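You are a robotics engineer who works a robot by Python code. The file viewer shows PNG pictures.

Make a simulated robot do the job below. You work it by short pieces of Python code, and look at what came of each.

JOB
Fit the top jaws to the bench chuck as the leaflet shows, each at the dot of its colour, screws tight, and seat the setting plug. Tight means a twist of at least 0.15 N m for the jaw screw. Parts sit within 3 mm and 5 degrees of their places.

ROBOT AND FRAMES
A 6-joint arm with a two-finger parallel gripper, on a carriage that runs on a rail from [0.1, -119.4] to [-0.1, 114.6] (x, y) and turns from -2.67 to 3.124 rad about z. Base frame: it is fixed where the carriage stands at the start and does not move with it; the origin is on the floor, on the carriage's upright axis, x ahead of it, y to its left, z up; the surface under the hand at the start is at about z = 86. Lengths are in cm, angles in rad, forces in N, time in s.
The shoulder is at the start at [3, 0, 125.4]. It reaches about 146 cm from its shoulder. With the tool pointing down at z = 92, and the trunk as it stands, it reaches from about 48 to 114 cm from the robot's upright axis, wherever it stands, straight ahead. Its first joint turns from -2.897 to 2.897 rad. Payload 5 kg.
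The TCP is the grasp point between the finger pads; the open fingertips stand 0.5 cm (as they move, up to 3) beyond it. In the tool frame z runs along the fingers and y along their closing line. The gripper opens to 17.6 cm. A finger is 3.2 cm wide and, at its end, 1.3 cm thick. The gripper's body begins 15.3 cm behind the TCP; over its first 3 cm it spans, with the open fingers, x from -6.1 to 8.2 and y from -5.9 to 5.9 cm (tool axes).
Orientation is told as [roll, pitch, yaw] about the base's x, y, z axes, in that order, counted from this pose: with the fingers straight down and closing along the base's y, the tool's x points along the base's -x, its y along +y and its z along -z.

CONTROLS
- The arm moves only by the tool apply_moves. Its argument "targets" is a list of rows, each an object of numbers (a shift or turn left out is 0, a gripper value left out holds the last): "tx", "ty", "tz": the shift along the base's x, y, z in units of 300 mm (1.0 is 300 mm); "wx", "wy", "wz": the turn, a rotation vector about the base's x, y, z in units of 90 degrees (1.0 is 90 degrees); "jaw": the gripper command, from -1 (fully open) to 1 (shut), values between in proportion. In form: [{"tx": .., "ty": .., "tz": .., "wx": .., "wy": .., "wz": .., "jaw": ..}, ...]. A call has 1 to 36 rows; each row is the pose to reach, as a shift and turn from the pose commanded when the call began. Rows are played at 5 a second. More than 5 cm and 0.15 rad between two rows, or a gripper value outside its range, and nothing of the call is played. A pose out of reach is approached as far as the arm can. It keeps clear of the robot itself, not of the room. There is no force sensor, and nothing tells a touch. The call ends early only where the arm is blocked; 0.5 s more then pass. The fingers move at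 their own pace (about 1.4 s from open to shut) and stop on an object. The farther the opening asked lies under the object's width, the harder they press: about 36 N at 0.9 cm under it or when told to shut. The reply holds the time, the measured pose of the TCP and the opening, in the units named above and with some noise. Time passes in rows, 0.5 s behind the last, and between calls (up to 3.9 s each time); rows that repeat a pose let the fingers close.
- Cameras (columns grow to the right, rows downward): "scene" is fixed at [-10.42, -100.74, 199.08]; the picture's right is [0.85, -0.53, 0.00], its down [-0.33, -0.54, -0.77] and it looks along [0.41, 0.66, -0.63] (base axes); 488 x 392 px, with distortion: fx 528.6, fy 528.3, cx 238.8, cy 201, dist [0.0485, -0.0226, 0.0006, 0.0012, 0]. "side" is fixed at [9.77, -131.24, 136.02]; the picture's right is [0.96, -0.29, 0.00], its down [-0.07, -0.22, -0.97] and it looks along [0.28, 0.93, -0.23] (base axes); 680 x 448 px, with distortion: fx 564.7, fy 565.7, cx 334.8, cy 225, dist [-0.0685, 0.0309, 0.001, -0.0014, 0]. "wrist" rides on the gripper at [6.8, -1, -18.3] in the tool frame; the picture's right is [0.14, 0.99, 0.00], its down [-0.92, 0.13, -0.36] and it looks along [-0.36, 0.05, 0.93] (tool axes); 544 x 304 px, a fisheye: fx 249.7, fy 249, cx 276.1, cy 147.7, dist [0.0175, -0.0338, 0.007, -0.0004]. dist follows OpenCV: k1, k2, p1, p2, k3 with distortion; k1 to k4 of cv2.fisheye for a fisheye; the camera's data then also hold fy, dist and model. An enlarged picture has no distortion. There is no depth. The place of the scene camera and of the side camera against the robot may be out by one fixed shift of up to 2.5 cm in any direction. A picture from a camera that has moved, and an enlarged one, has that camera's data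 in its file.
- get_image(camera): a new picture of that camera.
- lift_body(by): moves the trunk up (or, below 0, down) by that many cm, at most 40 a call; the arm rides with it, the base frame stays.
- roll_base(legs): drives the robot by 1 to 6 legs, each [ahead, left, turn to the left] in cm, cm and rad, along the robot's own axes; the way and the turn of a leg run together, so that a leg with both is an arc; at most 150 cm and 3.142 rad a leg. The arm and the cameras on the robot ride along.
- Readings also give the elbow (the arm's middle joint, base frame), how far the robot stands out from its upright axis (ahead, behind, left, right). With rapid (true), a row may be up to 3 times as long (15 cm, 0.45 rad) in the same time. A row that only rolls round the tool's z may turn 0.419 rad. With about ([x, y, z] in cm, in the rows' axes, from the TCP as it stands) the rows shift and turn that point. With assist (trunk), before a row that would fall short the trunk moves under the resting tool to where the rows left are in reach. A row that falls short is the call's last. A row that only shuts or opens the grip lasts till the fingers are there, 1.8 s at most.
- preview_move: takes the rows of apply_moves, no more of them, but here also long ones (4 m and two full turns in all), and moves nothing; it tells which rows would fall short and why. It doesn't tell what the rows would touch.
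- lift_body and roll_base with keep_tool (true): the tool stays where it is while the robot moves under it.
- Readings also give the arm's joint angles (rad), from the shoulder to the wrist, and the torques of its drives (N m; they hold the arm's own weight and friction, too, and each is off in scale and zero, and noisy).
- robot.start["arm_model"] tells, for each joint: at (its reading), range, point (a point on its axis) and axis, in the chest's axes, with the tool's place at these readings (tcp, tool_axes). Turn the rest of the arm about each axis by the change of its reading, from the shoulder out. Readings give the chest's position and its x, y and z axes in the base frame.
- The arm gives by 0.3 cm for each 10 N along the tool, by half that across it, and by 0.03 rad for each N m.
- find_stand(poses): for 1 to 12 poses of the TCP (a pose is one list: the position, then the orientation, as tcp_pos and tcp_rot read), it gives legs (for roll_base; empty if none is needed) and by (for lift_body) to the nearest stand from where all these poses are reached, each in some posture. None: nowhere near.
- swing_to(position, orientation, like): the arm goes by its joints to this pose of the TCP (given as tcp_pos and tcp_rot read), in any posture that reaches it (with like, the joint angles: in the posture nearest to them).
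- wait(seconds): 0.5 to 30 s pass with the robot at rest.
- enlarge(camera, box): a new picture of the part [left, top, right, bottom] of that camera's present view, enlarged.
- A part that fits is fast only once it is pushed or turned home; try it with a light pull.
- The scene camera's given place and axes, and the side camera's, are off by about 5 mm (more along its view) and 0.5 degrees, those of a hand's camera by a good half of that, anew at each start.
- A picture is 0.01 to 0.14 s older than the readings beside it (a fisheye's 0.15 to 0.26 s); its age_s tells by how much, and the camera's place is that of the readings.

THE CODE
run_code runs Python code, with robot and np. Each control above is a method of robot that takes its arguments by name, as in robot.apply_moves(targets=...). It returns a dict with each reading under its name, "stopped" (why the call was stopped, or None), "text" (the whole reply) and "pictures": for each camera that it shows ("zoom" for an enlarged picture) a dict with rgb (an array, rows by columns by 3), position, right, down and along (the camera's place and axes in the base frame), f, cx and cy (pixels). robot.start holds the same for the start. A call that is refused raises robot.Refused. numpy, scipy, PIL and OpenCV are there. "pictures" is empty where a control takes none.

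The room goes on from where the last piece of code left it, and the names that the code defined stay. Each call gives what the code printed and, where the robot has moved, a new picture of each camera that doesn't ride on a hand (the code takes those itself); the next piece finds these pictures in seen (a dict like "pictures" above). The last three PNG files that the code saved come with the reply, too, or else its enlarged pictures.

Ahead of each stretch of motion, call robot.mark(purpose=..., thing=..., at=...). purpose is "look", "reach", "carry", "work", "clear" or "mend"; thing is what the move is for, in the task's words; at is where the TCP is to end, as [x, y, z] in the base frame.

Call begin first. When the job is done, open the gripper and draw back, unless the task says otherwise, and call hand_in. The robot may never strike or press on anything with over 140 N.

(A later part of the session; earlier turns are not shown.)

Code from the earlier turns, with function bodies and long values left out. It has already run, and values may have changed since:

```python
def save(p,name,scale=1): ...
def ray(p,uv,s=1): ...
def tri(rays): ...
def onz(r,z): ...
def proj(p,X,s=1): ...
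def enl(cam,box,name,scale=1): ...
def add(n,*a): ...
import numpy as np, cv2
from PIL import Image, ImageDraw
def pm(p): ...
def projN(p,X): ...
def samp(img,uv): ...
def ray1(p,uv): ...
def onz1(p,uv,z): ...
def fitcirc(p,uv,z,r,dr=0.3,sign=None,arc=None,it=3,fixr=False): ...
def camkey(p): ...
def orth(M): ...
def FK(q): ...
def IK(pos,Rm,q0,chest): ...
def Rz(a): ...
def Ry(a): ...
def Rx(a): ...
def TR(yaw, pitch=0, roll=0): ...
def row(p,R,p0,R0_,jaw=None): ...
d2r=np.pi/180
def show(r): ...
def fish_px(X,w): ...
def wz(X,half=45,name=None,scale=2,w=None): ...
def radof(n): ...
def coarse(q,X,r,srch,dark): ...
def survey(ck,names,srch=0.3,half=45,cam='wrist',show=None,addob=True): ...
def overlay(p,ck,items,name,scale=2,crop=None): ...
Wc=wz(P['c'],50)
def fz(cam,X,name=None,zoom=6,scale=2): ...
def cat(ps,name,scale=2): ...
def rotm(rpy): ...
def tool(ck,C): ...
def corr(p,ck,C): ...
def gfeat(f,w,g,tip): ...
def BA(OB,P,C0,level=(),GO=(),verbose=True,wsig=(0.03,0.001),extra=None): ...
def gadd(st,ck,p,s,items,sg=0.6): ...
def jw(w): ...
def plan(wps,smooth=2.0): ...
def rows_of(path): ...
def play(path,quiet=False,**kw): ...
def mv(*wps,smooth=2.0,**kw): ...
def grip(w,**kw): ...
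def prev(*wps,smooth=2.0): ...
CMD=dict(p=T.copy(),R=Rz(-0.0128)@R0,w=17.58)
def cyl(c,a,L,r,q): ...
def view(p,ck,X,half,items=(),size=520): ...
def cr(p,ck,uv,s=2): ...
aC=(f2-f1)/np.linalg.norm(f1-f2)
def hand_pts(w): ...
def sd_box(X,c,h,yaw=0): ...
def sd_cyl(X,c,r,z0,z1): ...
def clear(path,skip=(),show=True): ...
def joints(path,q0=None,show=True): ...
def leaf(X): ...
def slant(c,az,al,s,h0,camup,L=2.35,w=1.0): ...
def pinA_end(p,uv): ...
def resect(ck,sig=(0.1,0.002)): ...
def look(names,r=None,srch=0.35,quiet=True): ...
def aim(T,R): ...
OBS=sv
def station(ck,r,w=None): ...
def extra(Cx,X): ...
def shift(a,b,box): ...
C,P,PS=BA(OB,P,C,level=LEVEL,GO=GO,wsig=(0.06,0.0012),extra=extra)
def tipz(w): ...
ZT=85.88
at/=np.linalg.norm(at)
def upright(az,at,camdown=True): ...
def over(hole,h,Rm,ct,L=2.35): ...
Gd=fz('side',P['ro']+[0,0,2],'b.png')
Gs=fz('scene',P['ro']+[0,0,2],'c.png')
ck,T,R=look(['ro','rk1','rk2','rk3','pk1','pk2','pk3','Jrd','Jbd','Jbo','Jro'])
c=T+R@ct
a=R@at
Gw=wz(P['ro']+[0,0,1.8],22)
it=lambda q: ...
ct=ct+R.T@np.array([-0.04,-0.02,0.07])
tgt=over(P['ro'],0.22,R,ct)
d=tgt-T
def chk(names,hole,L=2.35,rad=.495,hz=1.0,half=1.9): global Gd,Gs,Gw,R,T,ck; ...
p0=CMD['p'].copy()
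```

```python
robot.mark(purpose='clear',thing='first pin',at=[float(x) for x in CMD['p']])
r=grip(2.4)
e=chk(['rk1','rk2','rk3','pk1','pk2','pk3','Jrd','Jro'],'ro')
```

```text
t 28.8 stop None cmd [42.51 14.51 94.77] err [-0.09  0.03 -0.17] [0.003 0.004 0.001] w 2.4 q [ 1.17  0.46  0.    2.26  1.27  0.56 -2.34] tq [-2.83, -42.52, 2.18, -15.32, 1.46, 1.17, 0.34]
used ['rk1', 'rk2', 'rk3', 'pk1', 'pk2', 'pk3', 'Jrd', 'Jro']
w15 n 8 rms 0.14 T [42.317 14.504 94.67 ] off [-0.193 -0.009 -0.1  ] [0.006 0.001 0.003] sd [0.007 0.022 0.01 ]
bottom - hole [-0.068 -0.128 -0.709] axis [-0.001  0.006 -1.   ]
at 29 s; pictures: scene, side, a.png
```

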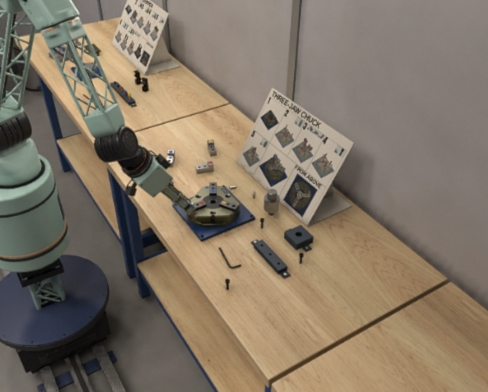

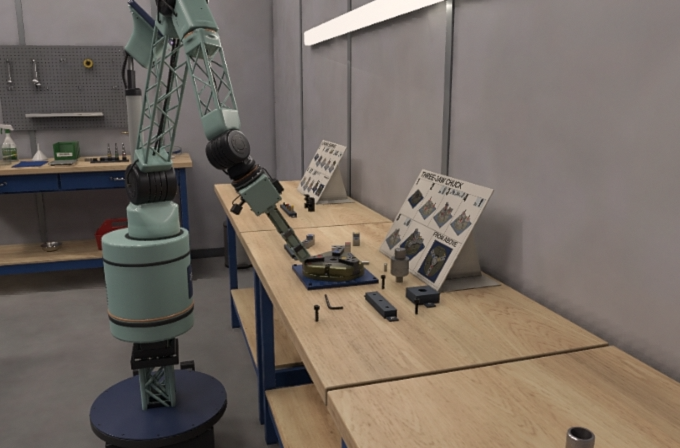

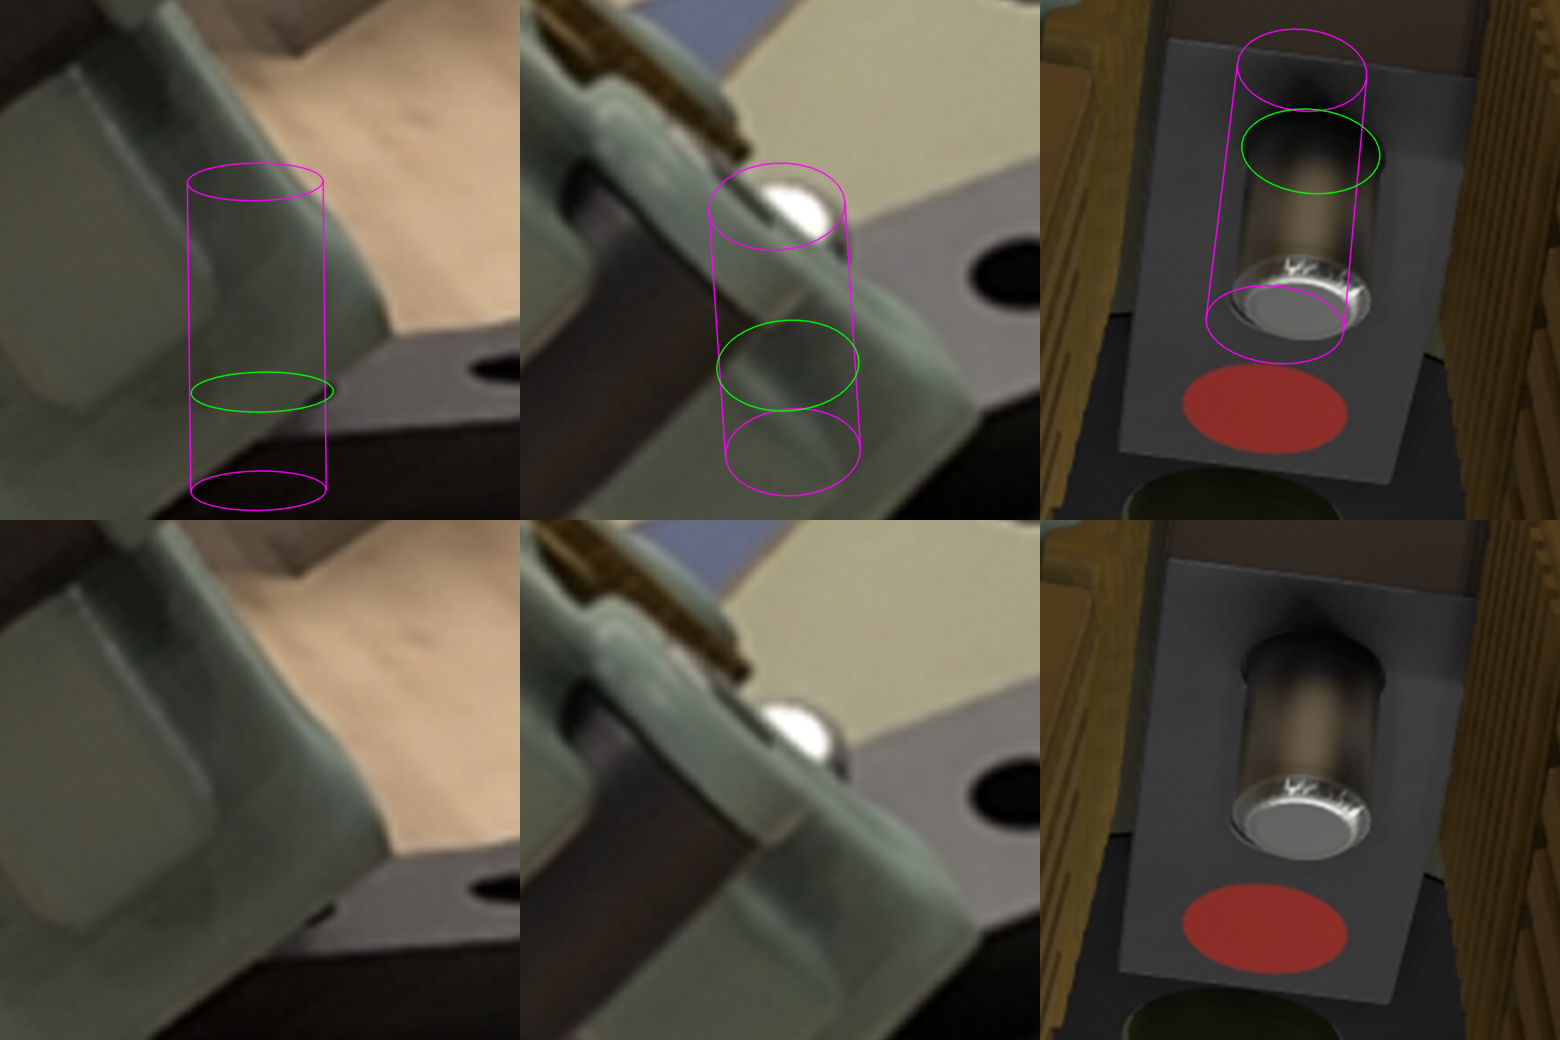

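```python
cc=P['c']
for uv in [(305,52),(694,116),(940,680),(750,955),(226,893),(36,556),(712,105),(955,685),(982,520),(850,215)]:
    X=onz(cr(Wc,'w1',uv),90.85)-cc; print(uv,np.hypot(*X[:2]).round(2),np.degrees(np.arctan2(X[1],X[0])).round(1))
def chuck(X):
    d=sd_cyl(X,cc,8.85,ZT,90.85)
    fl=np.max([(X-cc)@np.array([np.cos(a),np.sin(a),0])-7.3 for a in(0,2.0944,-2.0944)],0)
    return np.minimum(np.maximum(d,fl),sd_cyl(X,cc,8.9,ZT,ZT+2.8))
OBS['chuck']=chuck
for k in 'rby':
    u=P[k+'o']-cc; yaw=np.arctan2(u[1],u[0]); c=cc+Rz(yaw)@np.array([5.85,0,0]); c[2]=91.43
    OBS['m'+k]=(lambda c,yaw:lambda X:sd_box(X,c,np.array([2.87,1.19,.6]),yaw))(c,yaw)
_hp=hand_pts
def hand_pts(w):
    t=tipz(w); o=list(_hp(w))
    for sy in(1,-1):
        for x in(-1.6,1.6):
            for dz in np.arange(0,9.6,.4):
                th=np.interp(dz,[0,.7,1.5,3.3,6],[1.3,1.4,1.9,2.4,2.6])
                for y in np.linspace(0,th,6): o.append([x,sy*(w/2+y),t-dz])
        for x in np.arange(-1.6,1.61,.2):
            for y in(0,.4,.8,1.3): o.append([x,sy*(w/2+y),t])
    return np.array(o)
cC=np.array([64.8,22.6,86.38])
for al in(40,43,46,50):
    Tq,Rq,cq,aq=slant(cC,-14*d2r,al*d2r,0.42*np.tan(al*d2r),0.07,False)
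    print(al); clear([(Tq,Rq,1.6)],skip=('table',))
    joints([(Tq,Rq,1)],q0=[.7,.6,0,2.3,2.3,.8,-3]); 
    Ri=upright(30*d2r,aq); clear([(over(P['yo'],-0.45,Ri,cq),Ri,1.0)])
```

```text
(305, 52) 8.67 -157.0
(694, 116) 8.53 156.8
(940, 680) 8.53 82.7
(750, 955) 8.54 37.5
(226, 893) 8.51 -36.4
(36, 556) 8.49 -83.3
(712, 105) 8.84 155.5
(955, 685) 8.83 82.5
(982, 520) 9.17 101.6
(850, 215) 9.06 137.0
40
clearance [('plate', (0.01, 0)), ('chuck', (0.09, 0)), ('mb', (0.14, 0)), ('pinB', (5.67, 0)), ('mr', (6.4, 0))] of 1
q end [ 0.75  0.58  0.    2.32  2.41  0.5  -2.89] min [ 0.75  0.58  0.    2.32  2.41  0.5  -2.89] max [ 0.75  0.58  0.    2.32  2.41  0.5  -2.89] step 
clearance [('my', (-0.12, 0)), ('chuck', (0.29, 0)), ('plate', (4.06, 0)), ('mr', (5.15, 0)), ('table', (5.26, 0))] of 1
43
clearance [('mb', (-0.08, 0)), ('plate', (-0.05, 0)), ('chuck', (-0.03, 0)), ('pinB', (5.72, 0)), ('mr', (6.04, 0))] of 1
q end [ 0.77  0.59  0.    2.35  2.46  0.59 -2.96] min [ 0.77  0.59  0.    2.35  2.46  0.59 -2.96] max [ 0.77  0.59  0.    2.35  2.46  0.59 -2.96] step 
clearance [('my', (-0.09, 0)), ('chuck', (0.36, 0)), ('plate', (4.13, 0)), ('mr', (5.21, 0)), ('table', (5.33, 0))] of 1
46
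clearance [('mb', (-0.32, 0)), ('chuck', (-0.19, 0)), ('plate', (-0.1, 0)), ('pinB', (5.76, 0)), ('mr', (5.78, 0))] of 1
q end [ 0.78  0.61  0.    2.37  2.5   0.67 -3.01] min [ 0.78  0.61  0.    2.37  2.5   0.67 -3.01] max [ 0.78  0.61  0.    2.37  2.5   0.67 -3.01] step 
clearance [('my', (-0.05, 0)), ('chuck', (0.43, 0)), ('plate', (4.2, 0)), ('mr', (5.27, 0)), ('table', (5.4, 0))] of 1
50
clearance [('mb', (-0.44, 0)), ('chuck', (-0.42, 0)), ('plate', (-0.18, 0)), ('mr', (5.63, 0)), ('prack', (5.76, 0))] of 1
q end [ 0.8   0.64  0.    2.41  2.53  0.79 -3.07] min [ 0.8   0.64  0.    2.41  2.53  0.79 -3.07] max [ 0.8   0.64  0.    2.41  2.53  0.79 -3.07] step 
clearance [('my', (0.04, 0)), ('chuck', (0.53, 0)), ('plate', (4.3, 0)), ('mr', (5.37, 0)), ('table', (5.5, 0))] of 1
at 29 s; pictures: none, as the robot has not moved
```

```python
OBS['pinR']=(lambda c:lambda X:sd_cyl(X,c,.5,92,93.45))(P['ro'].copy())
pB=P['pinB'].copy(); RB=TR(-114*d2r)
TB=np.array([pB[0],pB[1],ZT+1.5+2.88])
robot.mark(purpose='reach',thing='second pin',at=[float(x) for x in TB])
p0=CMD['p'].copy()
wp=[dict(p=p0+[-0.6,0,3.0],v=1.2),dict(p=[50,14.5,100.5],R=TR(-25*d2r,8*d2r),v=3),dict(p=[65.5,14.5,99],R=TR(-100*d2r),v=3),dict(p=TB+[0,0,5.5],R=RB,v=2),dict(p=TB+[0,0,2.8],v=0.8),dict(n=1)]
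path=plan(wp,3); clear(path); joints(path); prev(*wp,smooth=3)
r=play(path)
ck,T,R=look(['ri','rd','bi','bo','bd','yi','yo','yd','rk1','rk2','rk3'])
w=robot.get_image(camera='wrist')['pictures']['wrist']; save(w,'c.png',2)
X=pB+[0,0,-0.8]; Gd=fz('side',X); Gs=fz('scene',X); Gw=wz(X,22)
it=lambda q:cyl(pB-[0,0,1.175],[0,0,1],2.35,.495,q)
cat([view(p,k,X,2.2,it) for p,k in((Gd,'side'),(Gs,'scene'),(Gw,ck))],'a.png',1)
X=P['ro']+[0,0,.7]; it=lambda q:cyl(P['ro']+[0,0,.175],[0,0,1],2.35,.495,q)
cat([view(p,k,X,1.8,it) for p,k in((fz('side',X),'side'),(fz('scene',X),'scene'),(wz(X,22),ck))],'b.png',1)
```

```text
clearance [('mr', (0.28, 0)), ('pinR', (0.57, 0)), ('chuck', (1.24, 0)), ('pinB', (2.04, 25)), ('plate', (4.08, 25))] of 27
q end [ 0.66  0.7   0.    1.6  -0.    0.84  1.32] min [ 0.66  0.38  0.    1.59 -0.01  0.46 -2.33] max [1.17 0.7  0.   2.26 1.27 0.89 1.32] step [0.07 0.02 0.   0.06 0.29 0.06 0.43]
27 rows: every row is in reach
t 34.5 stop None cmd [68.2  14.47 93.06] err [ 0.2   0.07 -0.08] [-0.003  0.    -0.   ] w 2.4 q [ 0.65  0.7   0.    1.6  -0.    0.84  1.32] tq [-1.99, -61.57, 2.22, -18.04, 0.26, 0.03, 0.06]
used ['ri', 'rd', 'bi', 'bd', 'bo', 'yd', 'rk1']
w16 n 7 rms 0.53 T [68.259 14.642 93.1  ] off [0.058 0.167 0.04 ] [-0.004  0.001  0.002] sd [0.013 0.009 0.027]
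at 35 s; pictures: scene, side, c.png, a.png, b.png
```

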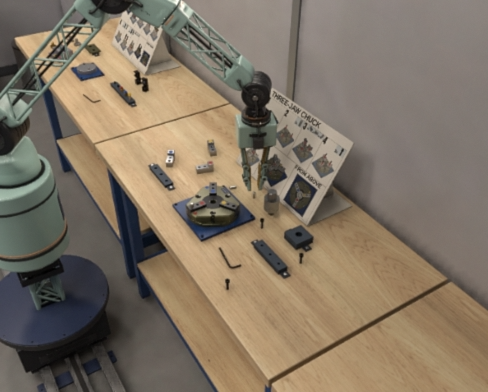

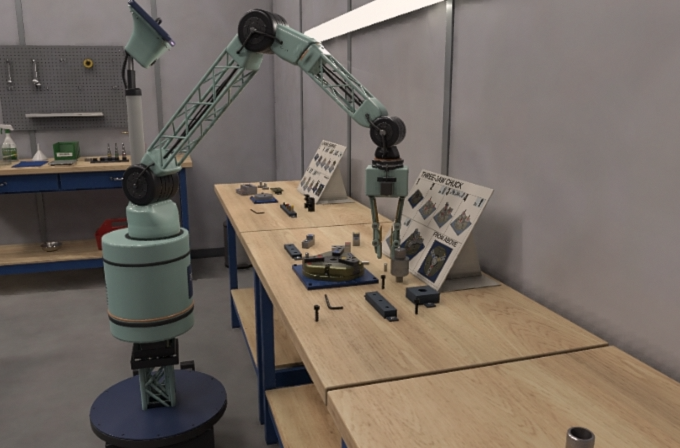

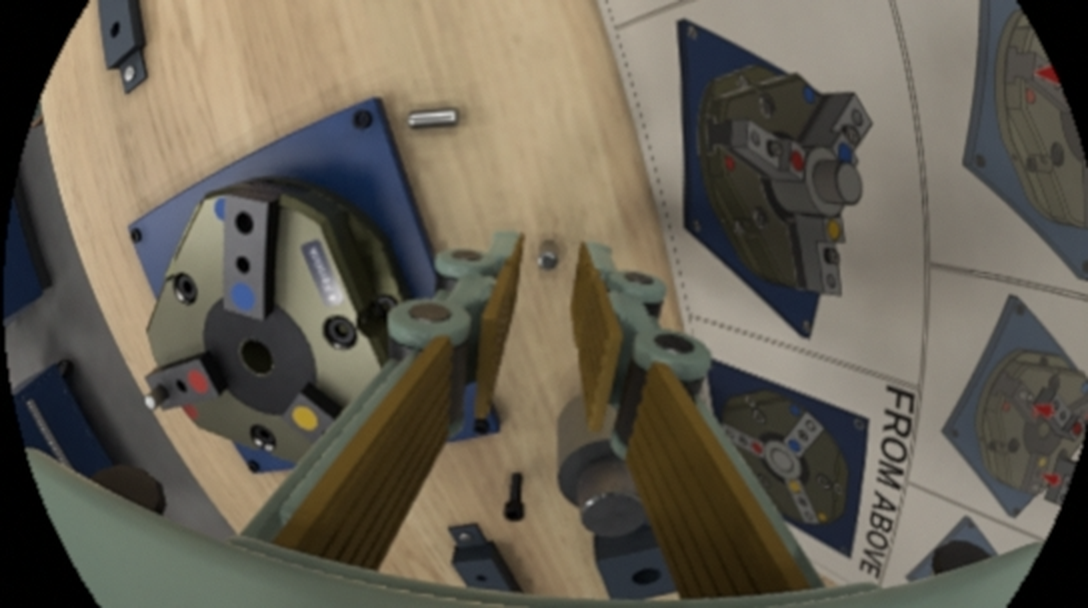

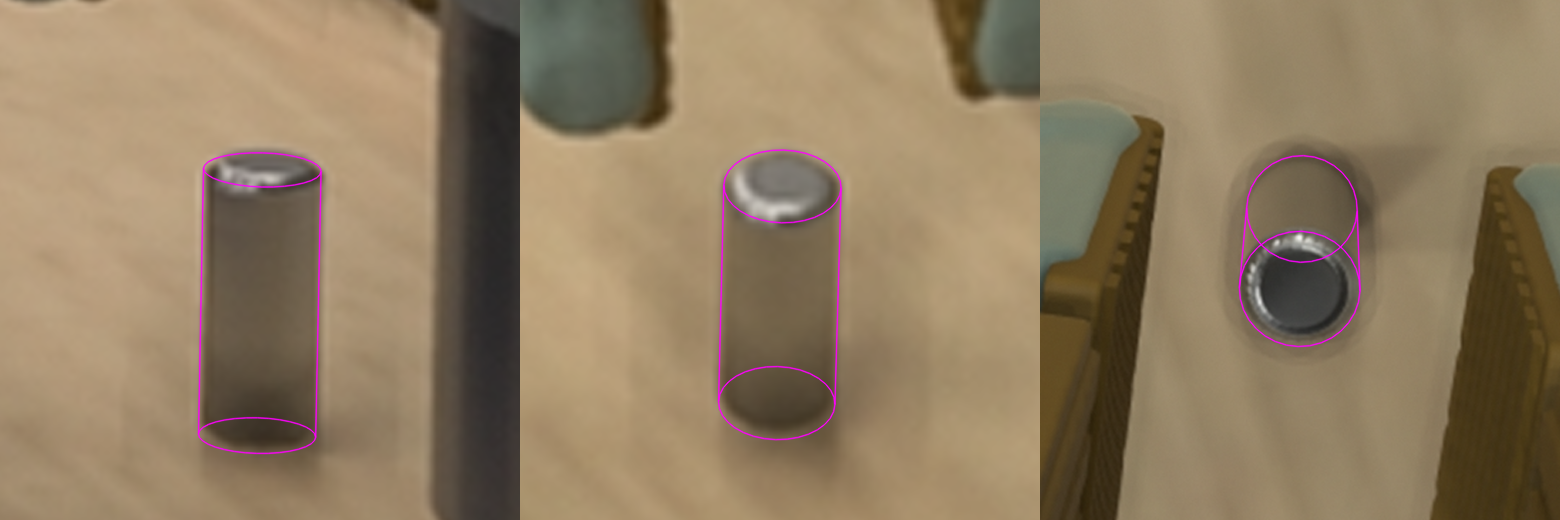

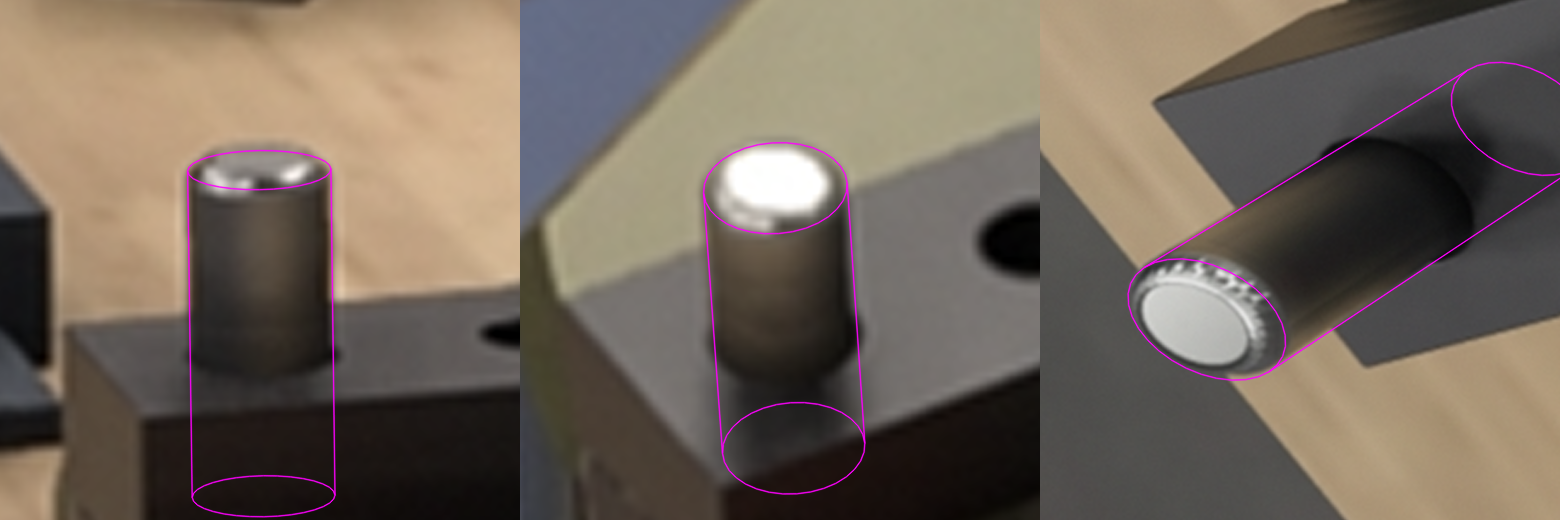

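```python
Gb=wz(P['bo'],16); 
def boost(q,g=3): 
    q=dict(q); q['rgb']=np.clip(255*(q['rgb']/255.)**0.6*g/2,0,255).astype(np.uint8); return q
cat([view(boost(Gb),ck,P['bo'],1.0,[(P['bo'],.525),(P['bo']-[0,0,1.0],.525)]),view(boost(Wc),'w1',P['ro'],1.0,[(P['ro'],.525),(P['ro']-[0,0,1.0],.525)]),view(boost(Wc),'w1',P['bo'],1.0,[(P['bo'],.525),(P['bo']-[0,0,1.0],.525)])],'b.png',1)
a=aim(TB,RB)
r=mv(dict(p=a['p']+[0,0,1.4],R=a['R'],w=2.0,v=0.7),dict(p=a['p'],v=0.5),smooth=2)
r=grip(0.3)
ck,T,R=look(['ri','rd','bi','bo','bd','yd','c'])
ct=R.T@(pB-[0,0,1.19]-T); print(ct); ct[1]=0; at=R.T@np.array([0,0,-1.]); at[1]=0
c=T+R@ct; X=pB+[0,0,-0.8]; it=lambda q:cyl(c,R@at,2.38,.495,q)
cat([view(p,k,X,2.2,it) for p,k in((fz('side',X),'side'),(fz('scene',X),'scene'),(wz(X,22),ck))],'a.png',1)
```

```text
t 36.1 stop None cmd [68.14 14.31 90.22] err [ 0.01  0.04 -0.08] [-0.004  0.001  0.001] w 2.09 q [0.66 0.73 0.   1.61 0.   0.8  1.31] tq [-3.33, -65.48, -0.18, -16.93, 0.54, -0.18, 0.07]
t 36.9 stop None cmd [68.14 14.31 90.22] err [ 0.01  0.04 -0.06] [ 0.002 -0.005  0.   ] w 1.0 q [0.66 0.73 0.   1.61 0.01 0.8  1.3 ] tq [-2.56, -62.71, 1.01, -17.46, 0.43, 0.11, 0.19]
used ['ri', 'rd', 'bi', 'bd', 'bo', 'yd', 'c']
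w17 n 7 rms 1.08 T [68.074 14.341 90.193] off [-0.07   0.034 -0.027] [ 0.004 -0.004  0.003] sd [0.016 0.012 0.026]
[0.144 0.058 3.122]
at 37 s; pictures: scene, side, b.png, a.png
```

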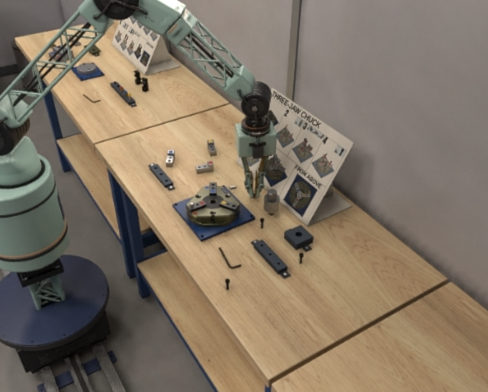

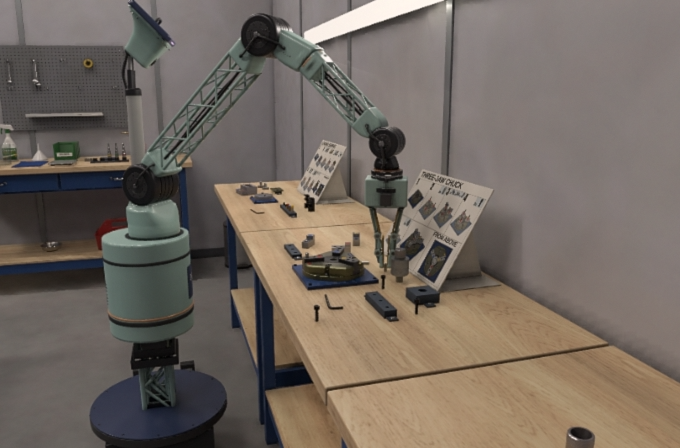

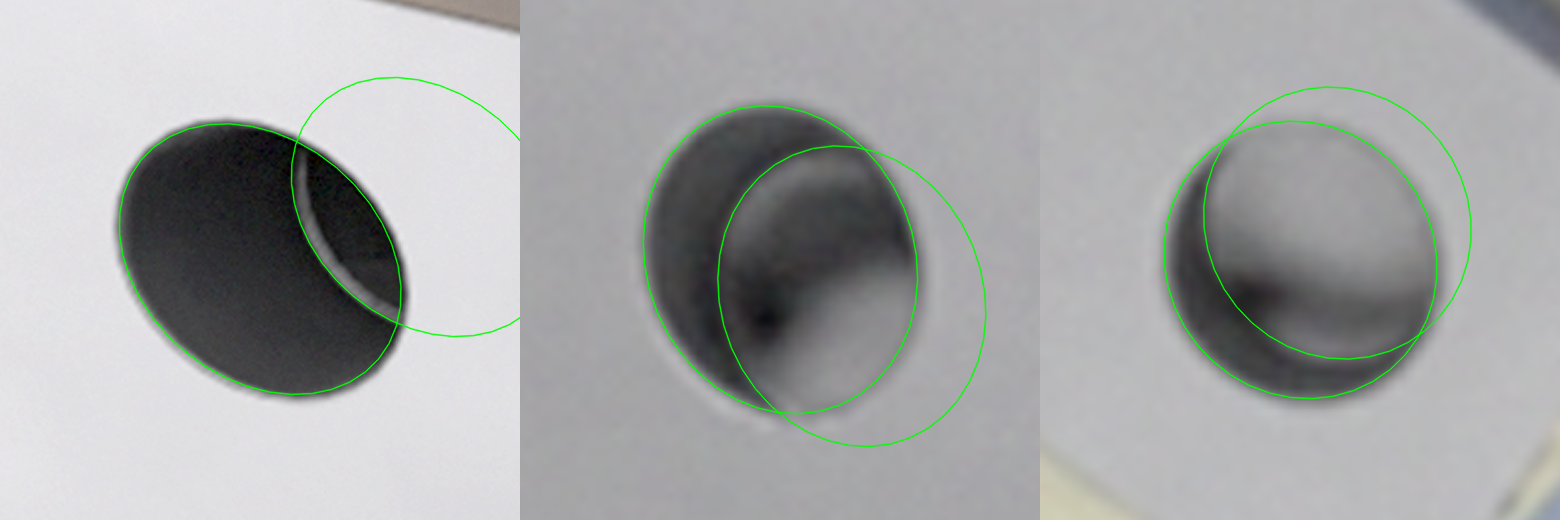

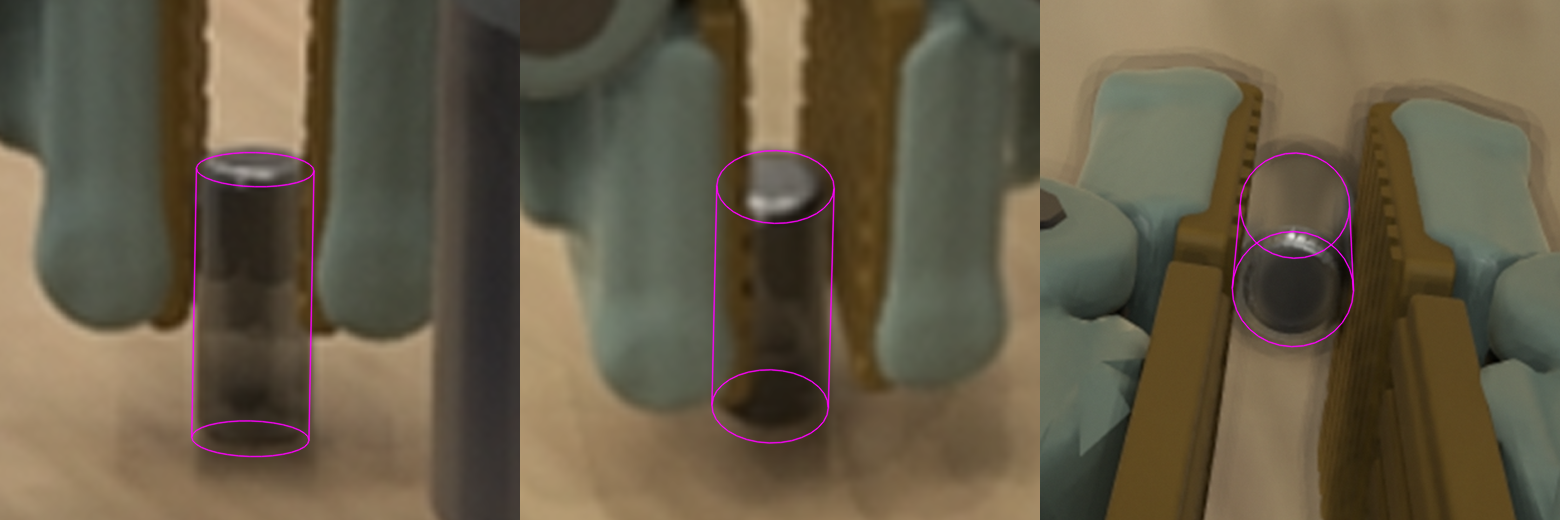

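```python
ct[2]-=0.02; at=np.array([0,0,1.]); OBS.pop('pinB')
TH=over(P['yo'],0.45,RB,ct,2.38)
robot.mark(purpose='carry',thing='second pin',at=[float(x) for x in over(P['yo'],-1.0,RB,ct,2.38)])
p0=CMD['p'].copy()
wp=[dict(p=p0+[0,0,1.5],v=1),dict(p=p0+[-1.5,0,8],v=2.6),dict(p=TH+[1,0.5,2.2],R=RB,v=2.8),dict(p=TH+[0,0,1.0],v=1),dict(p=TH,v=0.45),dict(n=1)]
path=plan(wp,2.5); clear(path); r=play(path)
e=chk(['ri','rd','bi','bo','bd','yd','c','rk1','rk2','pk3'],'yo',L=2.38)
```

```text
clearance [('table', (1.67, 0)), ('my', (1.86, 14)), ('chuck', (3.04, 14)), ('plate', (3.59, 0)), ('plug', (4.28, 3))] of 16
t 40.2 stop None cmd [56.17  7.97 96.77] err [ 0.03 -0.15 -0.08] [ 0.001 -0.    -0.   ] w 1.0 q [0.82 0.61 0.   1.69 0.   0.84 1.16] tq [-0.66, -57.28, 2.17, -18.81, 0.55, 0.28, 0.04]
used ['ri', 'rd', 'bi', 'bd', 'yd', 'c']
w18 n 6 rms 1.08 T [56.151  7.92  96.686] off [-0.015 -0.048 -0.085] [0.001 0.001 0.001] sd [0.01  0.011 0.022]
bottom - hole [-0.02  -0.043  0.365] axis [-0.001  0.001 -1.   ]
at 40 s; pictures: scene, side, a.png
```

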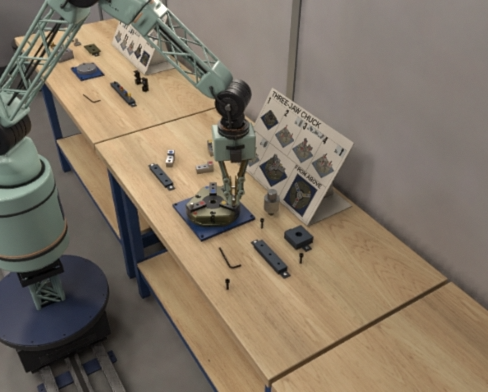

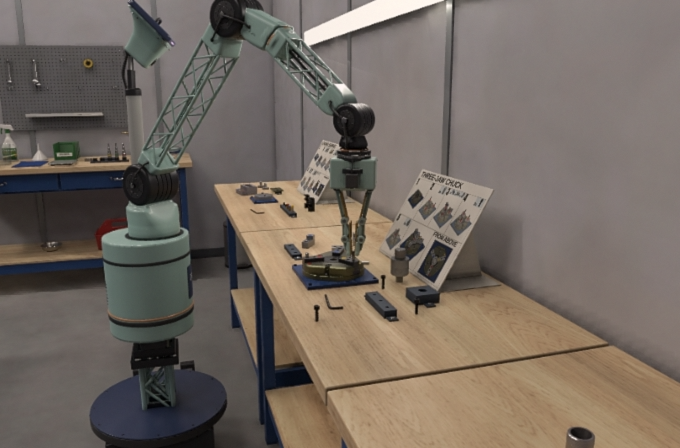

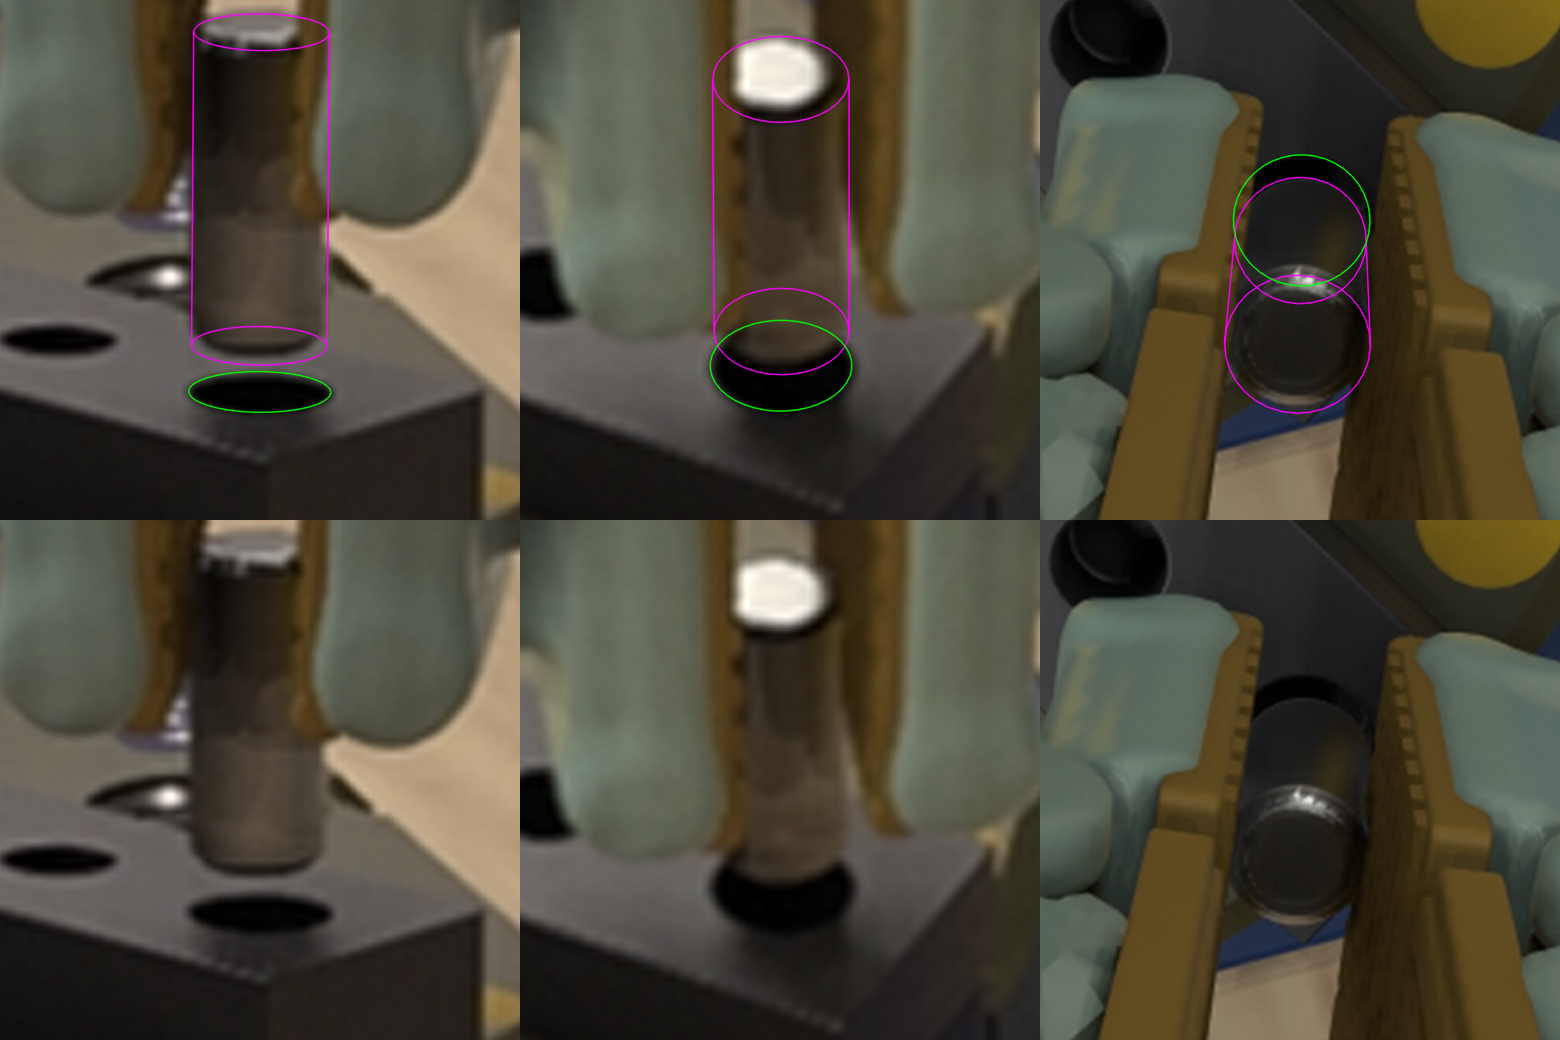

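```python
p0=CMD['p'].copy()
r=mv(dict(p=p0+[0.025,0.02,-0.6],v=0.22),dict(p=p0+[0.025,0.02,-1.5],v=0.35),dict(n=0.6),smooth=1.5)
e=chk(['ri','rd','bi','bo','bd','yd','c'],'yo',L=2.38)
```

```text
t 41.9 stop None cmd [56.19  7.99 95.27] err [-0.05 -0.03  0.1 ] [-0.002 -0.001  0.001] w 1.0 q [ 0.82  0.62  0.    1.7  -0.    0.82  1.16] tq [-2.5, -55.53, 2.85, -17.45, 1.11, 1.14, -0.13]
used ['ri', 'rd', 'bi', 'bd', 'yd', 'c']
w19 n 6 rms 1.32 T [56.189  7.985 95.463] off [-0.002 -0.003  0.192] [-0.002  0.001  0.001] sd [0.009 0.009 0.023]
bottom - hole [ 0.018  0.008 -0.858] axis [-0.001 -0.002 -1.   ]
at 42 s; pictures: scene, side, a.png
```

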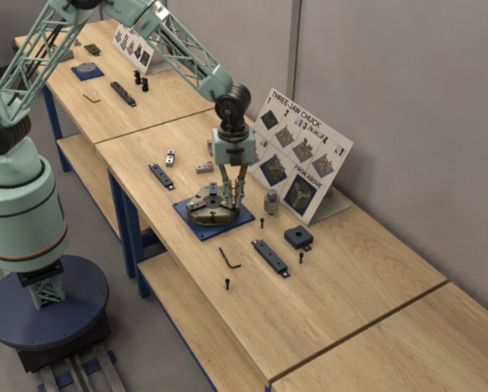

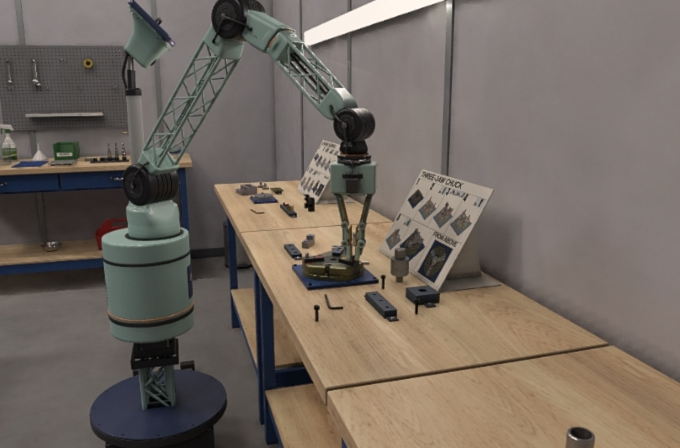

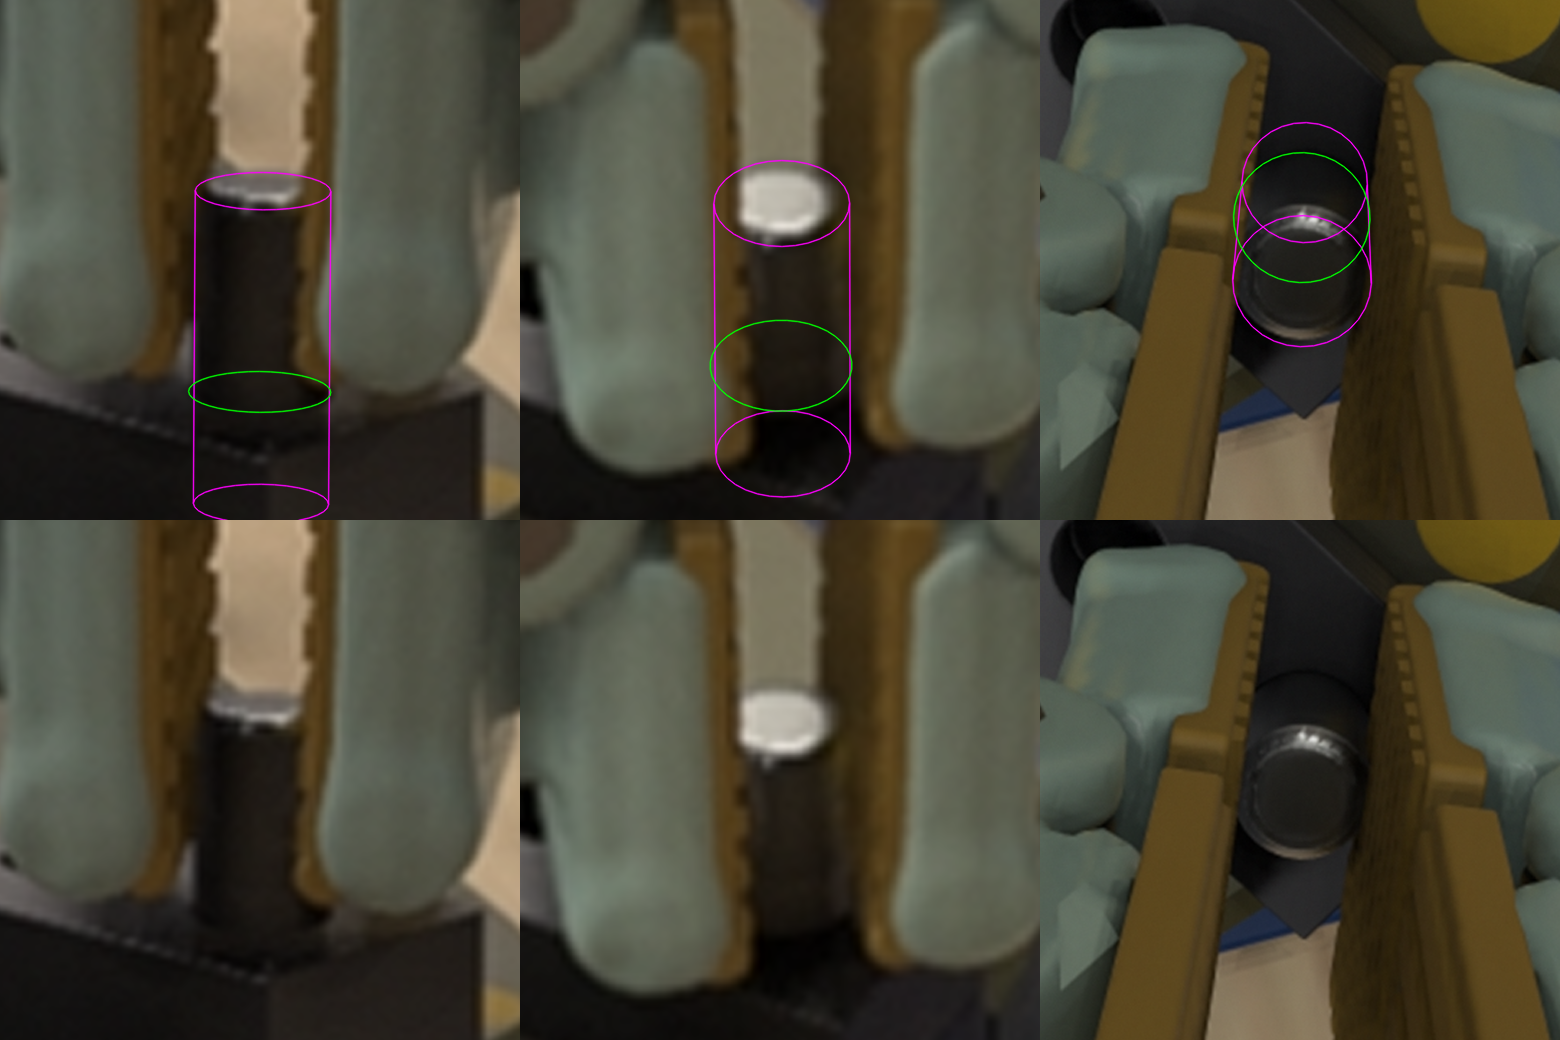

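```python
p0=CMD['p'].copy()
r=mv(dict(p=p0+[0,0,-0.3],v=0.2),dict(n=0.6),smooth=1)
e=chk(['ri','rd','bi','bo','bd','yd','c'],'yo',L=2.38)
```

```text
t 42.8 stop None cmd [56.19  7.99 94.97] err [ 0.01 -0.01  0.28] [0.002 0.    0.001] w 1.0 q [0.82 0.63 0.   1.7  0.   0.82 1.16] tq [-2.91, -49.38, 2.77, -13.71, 0.68, -0.17, 0.12]
used ['ri', 'rd', 'bi', 'bd', 'yd', 'c']
w20 n 6 rms 1.21 T [56.186  7.952 95.276] off [-0.005 -0.036  0.305] [0.003 0.    0.001] sd [0.007 0.009 0.02 ]
bottom - hole [ 0.019 -0.002 -1.044] axis [-0.     0.003 -1.   ]
at 43 s; pictures: scene, side, a.png
```

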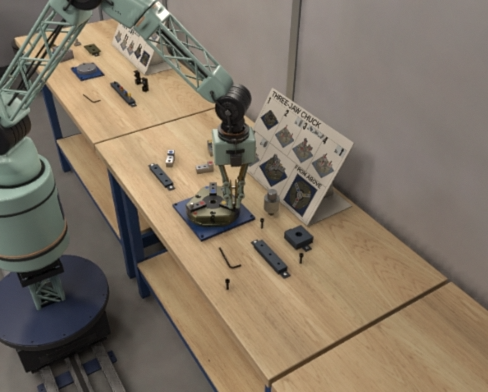

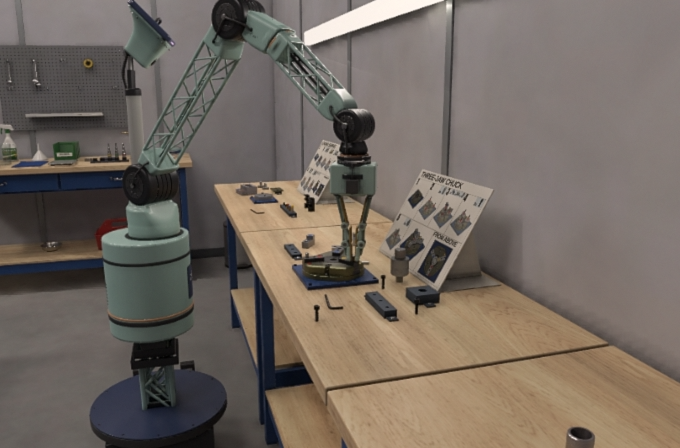

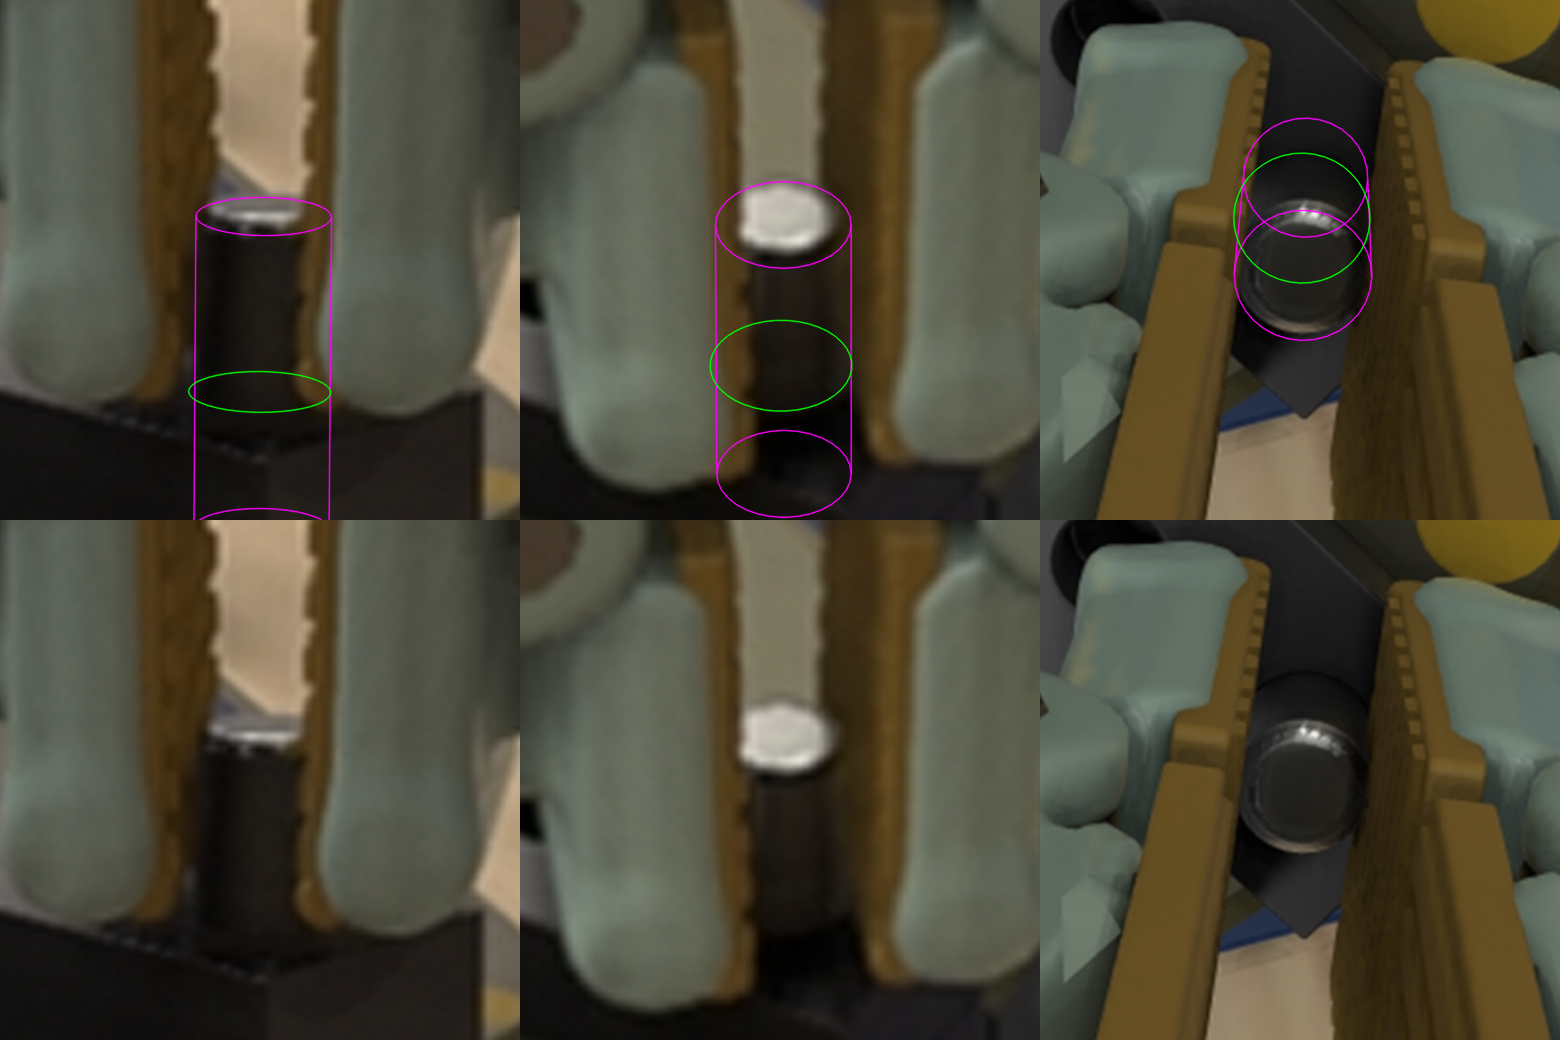

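```python
OBS['pinY']=(lambda c:lambda X:sd_cyl(X,c,.5,92,93.45))(P['yo'].copy())
for xy,az in (((66,29.3),0),((66.5,29.5),5),((66,29),-5),((68,29.5),5)):
    Tq,Rq,cq,aq=slant([*xy,86.38],az*d2r,57*d2r,0.58,0.07,True); print(xy,az); clear([(Tq,Rq,1.7)]); joints([(Tq,Rq,1)],q0=[.7,.6,0,2.3,2.3,.8,0])
    Tq,Rq,_,_=slant([*xy,86.38],az*d2r,0,0.58,0.07,True); clear([(Tq,Rq,1.7)])
Ri=upright(-120*d2r,aq); Ti=over(P['bo'],-0.7,Ri,cq); clear([(Ti,Ri,1.)]); joints([(Ti,Ri,1)],q0=[.7,.6,0,2,0,.8,1.5])
TC,RC,_,_=slant(cC,-14*d2r,0,0.58,0.12,True); clear([(TC,RC,2.)])
robot.mark(purpose='clear',thing='second pin',at=[float(x) for x in CMD['p']+[0,0,3]])
p0=CMD['p'].copy()
r=mv(dict(p=p0+[0,0,0.3],w=2.0,n=2),smooth=0.5)
robot.mark(purpose='reach',thing='third pin',at=[float(x) for x in TC])
wp=[dict(p=p0+[0,0,3.2],v=1.2),dict(p=TC+[0,-1,9.5],R=TR(-185*d2r),v=3),dict(p=TC+[0,0,6],R=RC,v=2),dict(p=TC+[0,0,1.8],v=1.3),dict(n=1)]
path=plan(wp,3); clear(path); joints(path); prev(*wp,smooth=3)
r=play(path)
ck,T,R=look(['ri','rd','bi','bo','bd','yd','yi','c','Jrd','Jro','Jri','pk3'])
it=lambda q:cyl(cC,aC,2.38,.495,q)
cat([view(p,k,cC,2.2,it) for p,k in((fz('side',cC),'side'),(fz('scene',cC),'scene'),(wz(cC,22),ck))],'a.png',1)
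```

```text
(66, 29.3) 0
clearance [('table', (0.05, 0)), ('plate', (1.03, 0)), ('Jr', (1.93, 0)), ('chuck', (2.64, 0)), ('mb', (2.75, 0))] of 1
q end [ 0.83  0.7   0.    2.44  2.3   1.   -0.01] min [ 0.83  0.7   0.    2.44  2.3   1.   -0.01] max [ 0.83  0.7   0.    2.44  2.3   1.   -0.01] step 
clearance [('table', (0.07, 0)), ('Jr', (2.08, 0)), ('plate', (3.28, 0)), ('leaf', (5.72, 0)), ('chuck', (7.71, 0))] of 1
(66.5, 29.5) 5
clearance [('table', (0.05, 0)), ('plate', (0.99, 0)), ('chuck', (1.21, 0)), ('Jr', (1.99, 0)), ('mb', (2.2, 0))] of 1
q end [0.85 0.71 0.   2.4  2.17 0.97 0.04] min [0.85 0.71 0.   2.4  2.17 0.97 0.04] max [0.85 0.71 0.   2.4  2.17 0.97 0.04] step 
clearance [('table', (0.07, 0)), ('Jr', (2.08, 0)), ('plate', (4.0, 0)), ('leaf', (5.04, 0)), ('chuck', (8.45, 0))] of 1
(66, 29) -5
clearance [('table', (0.05, 0)), ('plate', (1.08, 0)), ('Jr', (1.83, 0)), ('prack', (2.98, 0)), ('chuck', (3.22, 0))] of 1
q end [ 0.8   0.7   0.    2.48  2.43  1.02 -0.03] min [ 0.8   0.7   0.    2.48  2.43  1.02 -0.03] max [ 0.8   0.7   0.    2.48  2.43  1.02 -0.03] step 
clearance [('table', (0.07, 0)), ('Jr', (2.42, 0)), ('plate', (2.95, 0)), ('leaf', (5.54, 0)), ('chuck', (7.32, 0))] of 1
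(68, 29.5) 5
clearance [('table', (0.05, 0)), ('chuck', (1.21, 0)), ('plate', (1.58, 0)), ('Jr', (1.65, 0)), ('mb', (2.48, 0))] of 1
q end [0.83 0.71 0.   2.38 2.18 0.96 0.05] min [0.83 0.71 0.   2.38 2.18 0.96 0.05] max [0.83 0.71 0.   2.38 2.18 0.96 0.05] step 
clearance [('table', (0.07, 0)), ('Jr', (3.15, 0)), ('leaf', (3.54, 0)), ('plate', (5.36, 0)), ('Jy', (9.47, 0))] of 1
clearance [('mb', (0.1, 0)), ('chuck', (0.99, 0)), ('plate', (4.29, 0)), ('table', (5.49, 0)), ('mr', (7.82, 0))] of 1
q end [ 0.39  0.58  0.    1.97 -0.81  0.85  2.32] min [ 0.39  0.58  0.    1.97 -0.81  0.85  2.32] max [ 0.39  0.58  0.    1.97 -0.81  0.85  2.32] step 
clearance [('table', (0.12, 0)), ('plate', (0.94, 0)), ('chuck', (2.78, 0)), ('mb', (5.61, 0)), ('leaf', (6.43, 0))] of 1
t 44.0 stop None cmd [56.19  7.99 95.27] err [-0.03 -0.17 -0.04] [0.004 0.002 0.003] w 1.95 q [0.82 0.63 0.   1.7  0.   0.82 1.16] tq [0.23, -57.77, 0.28, -19.42, 0.37, -0.05, 0.1]
clearance [('pinY', (0.49, 1)), ('my', (0.6, 0)), ('plate', (1.26, 19)), ('chuck', (1.78, 0)), ('table', (1.92, 19))] of 21
q end [ 0.6   0.64  0.    1.79 -0.    0.71  2.77] min [ 0.6   0.58  0.    1.69 -0.    0.71  1.16] max [ 0.82  0.64  0.    1.79 -0.    0.86  2.77] step [0.02 0.01 0.   0.01 0.   0.03 0.16]
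21 rows: every row is in reach
t 48.5 stop None cmd [65.76 22.36 90.68] err [ 0.03  0.08 -0.07] [ 0.005  0.001 -0.   ] w 1.95 q [0.6  0.65 0.   1.78 0.01 0.71 2.77] tq [-1.96, -55.51, 1.05, -16.93, 0.54, 0.01, 0.03]
used ['yd', 'bi', 'bo', 'yi', 'Jrd', 'Jro', 'Jri']
w21 n 7 rms 0.6 T [65.761 22.413 90.561] off [ 0.006  0.052 -0.119] [ 0.006 -0.    -0.001] sd [0.005 0.007 0.012]
at 49 s; pictures: scene, side, a.png
```

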